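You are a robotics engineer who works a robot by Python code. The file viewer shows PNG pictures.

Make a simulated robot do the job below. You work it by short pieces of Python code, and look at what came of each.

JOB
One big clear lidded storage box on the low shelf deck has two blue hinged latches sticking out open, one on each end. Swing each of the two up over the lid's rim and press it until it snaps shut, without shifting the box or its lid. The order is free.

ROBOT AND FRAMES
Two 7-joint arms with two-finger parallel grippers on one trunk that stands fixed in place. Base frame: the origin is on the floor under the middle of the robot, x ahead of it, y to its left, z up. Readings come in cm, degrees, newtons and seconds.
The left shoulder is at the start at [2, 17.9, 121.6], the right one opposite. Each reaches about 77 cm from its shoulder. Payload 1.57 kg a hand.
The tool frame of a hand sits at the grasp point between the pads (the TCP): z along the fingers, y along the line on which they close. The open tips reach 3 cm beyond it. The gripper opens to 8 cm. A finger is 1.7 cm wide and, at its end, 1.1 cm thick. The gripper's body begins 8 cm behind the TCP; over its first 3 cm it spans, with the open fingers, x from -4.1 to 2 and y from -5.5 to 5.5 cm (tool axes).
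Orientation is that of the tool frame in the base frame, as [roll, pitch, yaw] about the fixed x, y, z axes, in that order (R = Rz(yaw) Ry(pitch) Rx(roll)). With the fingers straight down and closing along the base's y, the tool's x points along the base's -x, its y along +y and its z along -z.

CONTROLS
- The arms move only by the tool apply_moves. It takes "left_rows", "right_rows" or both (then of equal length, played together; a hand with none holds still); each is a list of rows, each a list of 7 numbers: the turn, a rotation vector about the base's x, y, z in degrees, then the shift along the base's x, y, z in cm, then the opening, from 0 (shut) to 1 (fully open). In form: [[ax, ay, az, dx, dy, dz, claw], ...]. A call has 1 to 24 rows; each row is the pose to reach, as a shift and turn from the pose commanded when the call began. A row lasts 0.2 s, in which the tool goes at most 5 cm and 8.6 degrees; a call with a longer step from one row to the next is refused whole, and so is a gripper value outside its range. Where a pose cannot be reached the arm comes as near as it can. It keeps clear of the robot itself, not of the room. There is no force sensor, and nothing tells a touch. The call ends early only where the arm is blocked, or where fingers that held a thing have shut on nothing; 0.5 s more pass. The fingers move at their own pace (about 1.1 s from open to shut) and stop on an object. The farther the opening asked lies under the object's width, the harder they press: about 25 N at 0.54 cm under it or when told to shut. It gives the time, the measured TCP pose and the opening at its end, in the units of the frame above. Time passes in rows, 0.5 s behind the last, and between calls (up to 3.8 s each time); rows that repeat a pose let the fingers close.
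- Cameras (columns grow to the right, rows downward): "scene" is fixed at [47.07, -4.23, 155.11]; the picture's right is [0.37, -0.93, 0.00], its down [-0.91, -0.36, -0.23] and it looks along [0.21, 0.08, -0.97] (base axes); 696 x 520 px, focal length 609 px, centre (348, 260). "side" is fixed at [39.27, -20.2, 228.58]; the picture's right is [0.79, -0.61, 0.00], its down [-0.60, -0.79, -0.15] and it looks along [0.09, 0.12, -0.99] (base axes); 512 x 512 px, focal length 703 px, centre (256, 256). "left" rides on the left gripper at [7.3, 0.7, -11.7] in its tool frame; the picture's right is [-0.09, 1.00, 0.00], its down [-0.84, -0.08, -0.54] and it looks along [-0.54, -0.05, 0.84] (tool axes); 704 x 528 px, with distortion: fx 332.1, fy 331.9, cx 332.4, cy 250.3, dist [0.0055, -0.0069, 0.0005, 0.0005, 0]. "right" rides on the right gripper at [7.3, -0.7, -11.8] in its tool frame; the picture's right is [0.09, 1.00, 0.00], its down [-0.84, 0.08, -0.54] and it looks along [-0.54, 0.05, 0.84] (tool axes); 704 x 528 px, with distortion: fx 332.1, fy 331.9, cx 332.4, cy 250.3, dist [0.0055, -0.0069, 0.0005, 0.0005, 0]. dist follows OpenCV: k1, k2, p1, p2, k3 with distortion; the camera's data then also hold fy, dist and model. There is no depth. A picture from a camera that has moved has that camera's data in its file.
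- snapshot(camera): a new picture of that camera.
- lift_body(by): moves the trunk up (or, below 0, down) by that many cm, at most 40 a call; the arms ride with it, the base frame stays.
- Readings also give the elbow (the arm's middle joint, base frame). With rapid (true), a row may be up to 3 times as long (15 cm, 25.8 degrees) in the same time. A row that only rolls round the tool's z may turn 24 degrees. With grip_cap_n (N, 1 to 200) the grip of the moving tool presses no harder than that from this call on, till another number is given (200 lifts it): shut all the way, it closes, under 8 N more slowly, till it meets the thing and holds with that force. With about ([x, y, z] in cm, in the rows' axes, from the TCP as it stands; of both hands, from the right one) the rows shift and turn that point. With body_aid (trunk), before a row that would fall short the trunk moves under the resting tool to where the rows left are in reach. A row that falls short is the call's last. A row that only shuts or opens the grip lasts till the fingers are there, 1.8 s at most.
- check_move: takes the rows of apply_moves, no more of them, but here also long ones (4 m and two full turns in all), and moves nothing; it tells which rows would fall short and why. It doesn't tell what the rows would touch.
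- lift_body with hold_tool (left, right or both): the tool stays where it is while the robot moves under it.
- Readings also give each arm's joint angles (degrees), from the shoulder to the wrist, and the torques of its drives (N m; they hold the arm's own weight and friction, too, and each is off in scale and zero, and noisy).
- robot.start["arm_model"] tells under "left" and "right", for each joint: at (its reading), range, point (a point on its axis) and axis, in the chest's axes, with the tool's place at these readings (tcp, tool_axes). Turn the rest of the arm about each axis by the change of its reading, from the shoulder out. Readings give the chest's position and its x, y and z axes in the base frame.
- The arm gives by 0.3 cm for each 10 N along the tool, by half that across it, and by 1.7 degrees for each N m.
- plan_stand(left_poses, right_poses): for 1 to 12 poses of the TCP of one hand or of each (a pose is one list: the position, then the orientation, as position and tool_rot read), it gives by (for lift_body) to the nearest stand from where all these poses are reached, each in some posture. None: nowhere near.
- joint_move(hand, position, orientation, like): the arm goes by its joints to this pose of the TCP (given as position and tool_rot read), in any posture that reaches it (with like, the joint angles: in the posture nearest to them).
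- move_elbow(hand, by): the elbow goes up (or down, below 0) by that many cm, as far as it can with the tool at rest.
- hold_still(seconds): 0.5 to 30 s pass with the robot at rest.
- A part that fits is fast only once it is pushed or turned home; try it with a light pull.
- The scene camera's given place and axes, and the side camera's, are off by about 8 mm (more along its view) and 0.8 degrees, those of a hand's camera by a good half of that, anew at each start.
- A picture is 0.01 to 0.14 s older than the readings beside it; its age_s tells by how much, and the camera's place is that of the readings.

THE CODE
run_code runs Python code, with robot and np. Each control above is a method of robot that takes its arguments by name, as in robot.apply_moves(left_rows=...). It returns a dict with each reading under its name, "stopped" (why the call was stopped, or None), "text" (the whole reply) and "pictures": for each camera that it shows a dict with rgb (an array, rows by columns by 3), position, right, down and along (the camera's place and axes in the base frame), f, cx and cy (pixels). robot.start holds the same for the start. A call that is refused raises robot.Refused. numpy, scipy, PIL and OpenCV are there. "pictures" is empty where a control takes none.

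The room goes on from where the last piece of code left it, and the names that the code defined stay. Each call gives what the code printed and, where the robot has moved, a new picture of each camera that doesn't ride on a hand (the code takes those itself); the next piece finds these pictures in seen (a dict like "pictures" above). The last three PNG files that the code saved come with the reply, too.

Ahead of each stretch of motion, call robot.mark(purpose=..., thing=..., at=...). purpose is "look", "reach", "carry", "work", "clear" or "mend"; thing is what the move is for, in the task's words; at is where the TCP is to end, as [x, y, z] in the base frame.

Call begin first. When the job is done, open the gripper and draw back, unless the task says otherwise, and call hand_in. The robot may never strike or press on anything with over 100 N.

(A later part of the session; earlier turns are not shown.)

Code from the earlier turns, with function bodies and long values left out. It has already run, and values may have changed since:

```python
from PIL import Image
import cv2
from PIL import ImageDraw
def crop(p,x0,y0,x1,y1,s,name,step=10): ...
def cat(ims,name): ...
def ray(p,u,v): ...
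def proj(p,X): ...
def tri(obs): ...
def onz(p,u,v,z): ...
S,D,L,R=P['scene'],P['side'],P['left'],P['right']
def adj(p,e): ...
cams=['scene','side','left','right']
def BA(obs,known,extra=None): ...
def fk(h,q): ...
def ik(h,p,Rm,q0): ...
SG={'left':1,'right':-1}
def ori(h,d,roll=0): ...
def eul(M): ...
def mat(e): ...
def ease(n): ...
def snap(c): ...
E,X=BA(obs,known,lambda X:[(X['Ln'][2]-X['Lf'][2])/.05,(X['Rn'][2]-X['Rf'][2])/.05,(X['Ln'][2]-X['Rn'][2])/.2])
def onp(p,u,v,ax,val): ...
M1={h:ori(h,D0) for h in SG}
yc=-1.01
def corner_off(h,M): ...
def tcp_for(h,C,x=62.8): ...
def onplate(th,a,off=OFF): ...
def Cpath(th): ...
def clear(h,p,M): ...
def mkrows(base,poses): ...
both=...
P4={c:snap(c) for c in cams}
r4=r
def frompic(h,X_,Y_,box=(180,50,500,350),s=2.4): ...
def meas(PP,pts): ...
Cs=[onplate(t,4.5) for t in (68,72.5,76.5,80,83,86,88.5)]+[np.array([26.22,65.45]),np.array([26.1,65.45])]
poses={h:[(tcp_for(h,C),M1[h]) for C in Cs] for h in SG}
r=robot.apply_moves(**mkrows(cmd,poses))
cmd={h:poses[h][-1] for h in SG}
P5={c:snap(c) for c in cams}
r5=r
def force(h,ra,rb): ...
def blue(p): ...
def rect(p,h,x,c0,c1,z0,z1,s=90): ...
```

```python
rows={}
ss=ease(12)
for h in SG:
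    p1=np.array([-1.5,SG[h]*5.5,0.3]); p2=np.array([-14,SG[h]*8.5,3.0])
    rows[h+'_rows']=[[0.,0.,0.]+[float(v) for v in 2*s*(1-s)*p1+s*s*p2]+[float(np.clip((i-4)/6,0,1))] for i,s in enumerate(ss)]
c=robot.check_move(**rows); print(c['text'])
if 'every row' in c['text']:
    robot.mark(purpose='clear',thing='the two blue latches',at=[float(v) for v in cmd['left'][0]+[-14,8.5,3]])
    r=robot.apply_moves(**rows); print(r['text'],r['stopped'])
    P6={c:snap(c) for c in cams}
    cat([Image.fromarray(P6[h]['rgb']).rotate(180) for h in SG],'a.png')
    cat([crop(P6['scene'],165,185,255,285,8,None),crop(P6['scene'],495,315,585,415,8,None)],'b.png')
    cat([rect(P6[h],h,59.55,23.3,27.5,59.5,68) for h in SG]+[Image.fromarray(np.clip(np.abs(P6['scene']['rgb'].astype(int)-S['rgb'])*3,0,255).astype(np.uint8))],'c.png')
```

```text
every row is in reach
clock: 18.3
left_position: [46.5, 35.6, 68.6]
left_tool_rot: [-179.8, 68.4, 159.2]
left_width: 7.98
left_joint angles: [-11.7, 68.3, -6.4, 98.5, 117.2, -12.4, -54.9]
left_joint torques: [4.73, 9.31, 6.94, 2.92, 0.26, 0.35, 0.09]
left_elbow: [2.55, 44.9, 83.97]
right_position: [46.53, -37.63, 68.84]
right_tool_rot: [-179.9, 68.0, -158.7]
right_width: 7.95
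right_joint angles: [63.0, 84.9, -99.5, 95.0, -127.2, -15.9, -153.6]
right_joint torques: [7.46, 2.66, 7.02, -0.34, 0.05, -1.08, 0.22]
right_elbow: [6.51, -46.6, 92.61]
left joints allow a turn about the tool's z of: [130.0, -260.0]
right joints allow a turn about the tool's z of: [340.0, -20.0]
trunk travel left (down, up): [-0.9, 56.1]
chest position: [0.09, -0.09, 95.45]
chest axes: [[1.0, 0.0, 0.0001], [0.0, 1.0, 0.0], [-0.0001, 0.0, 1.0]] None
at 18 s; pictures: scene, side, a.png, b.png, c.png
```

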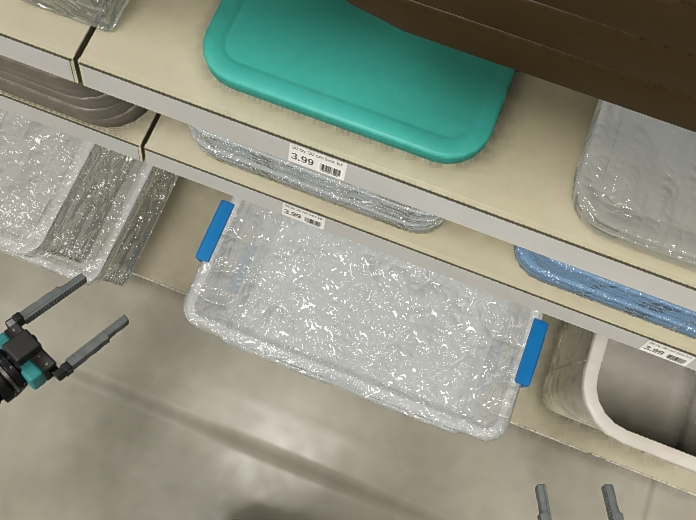

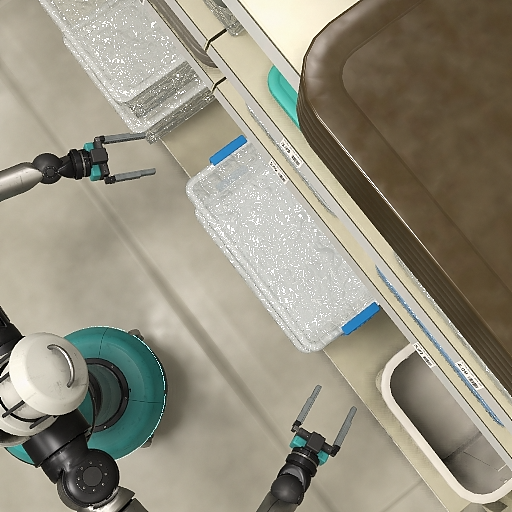

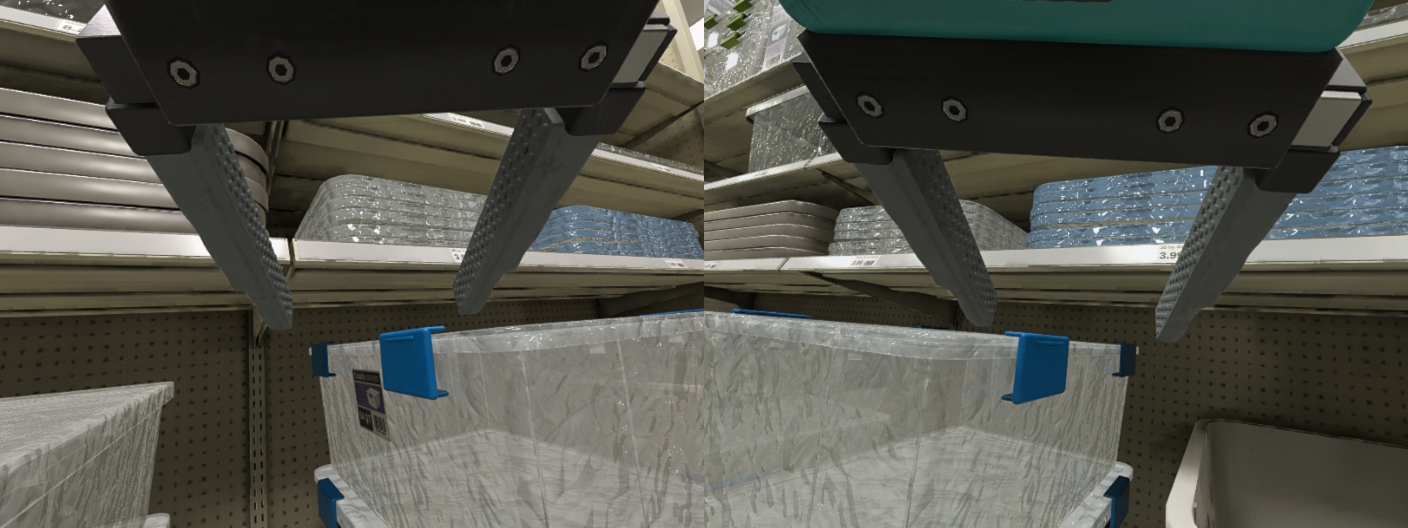

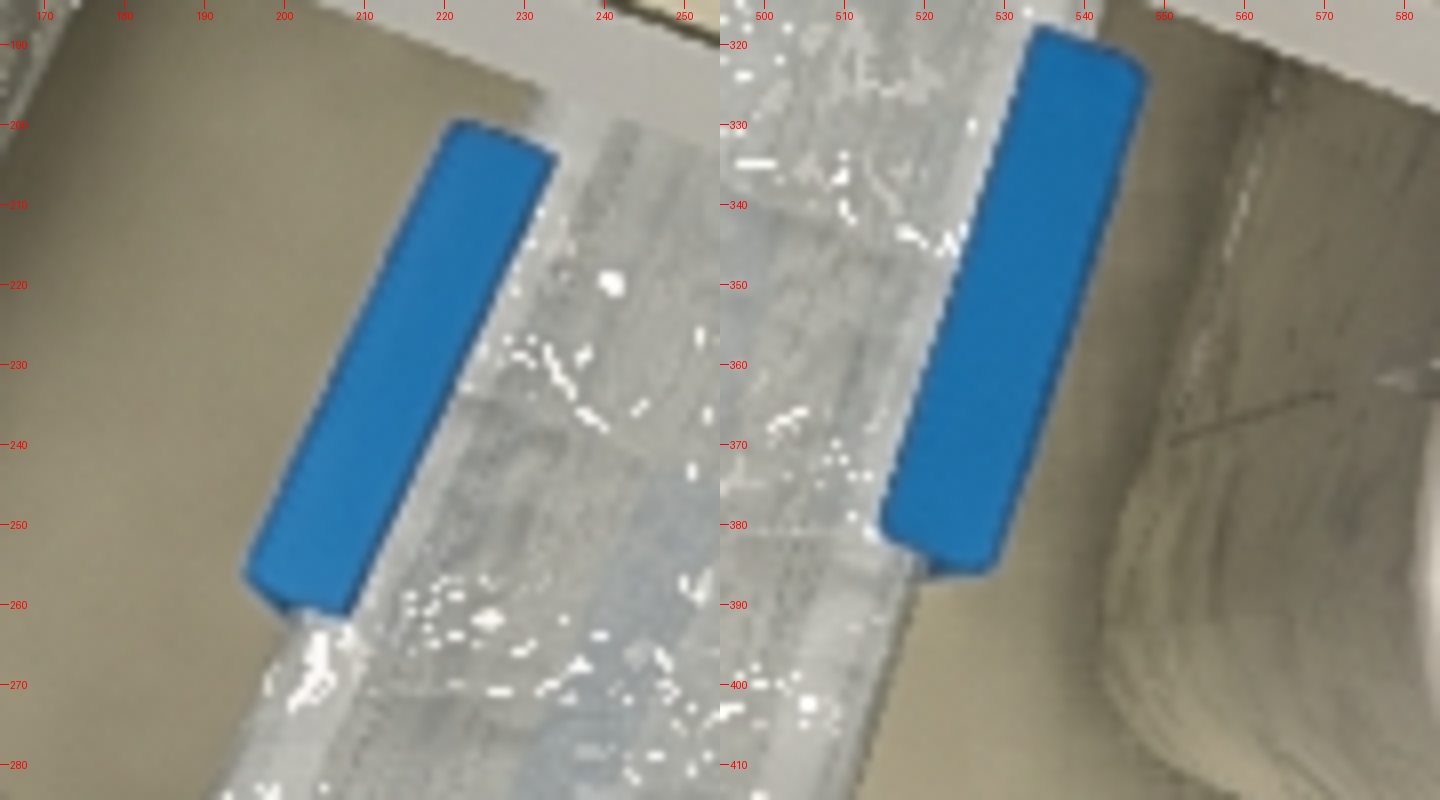

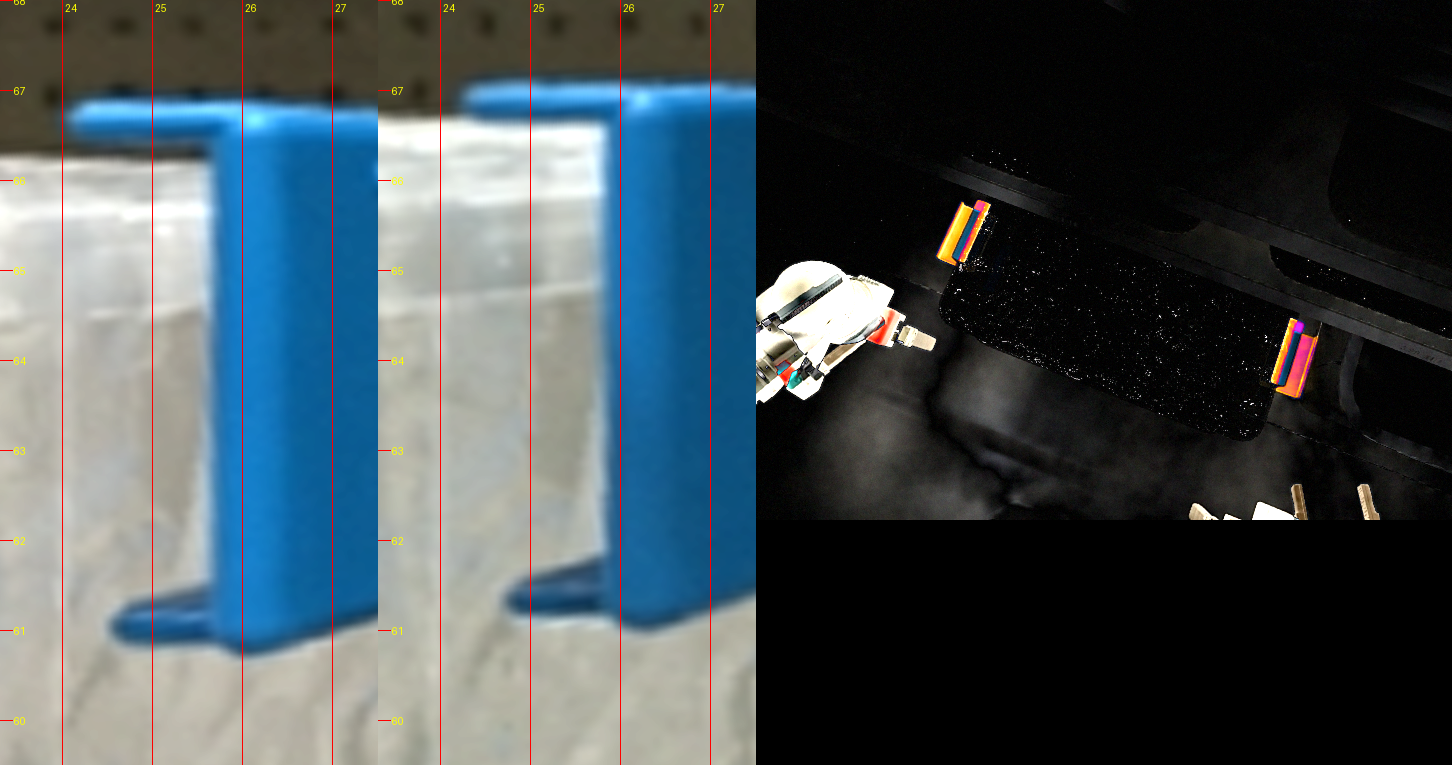

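Request:
hand_in()

```text
Handed in.
```

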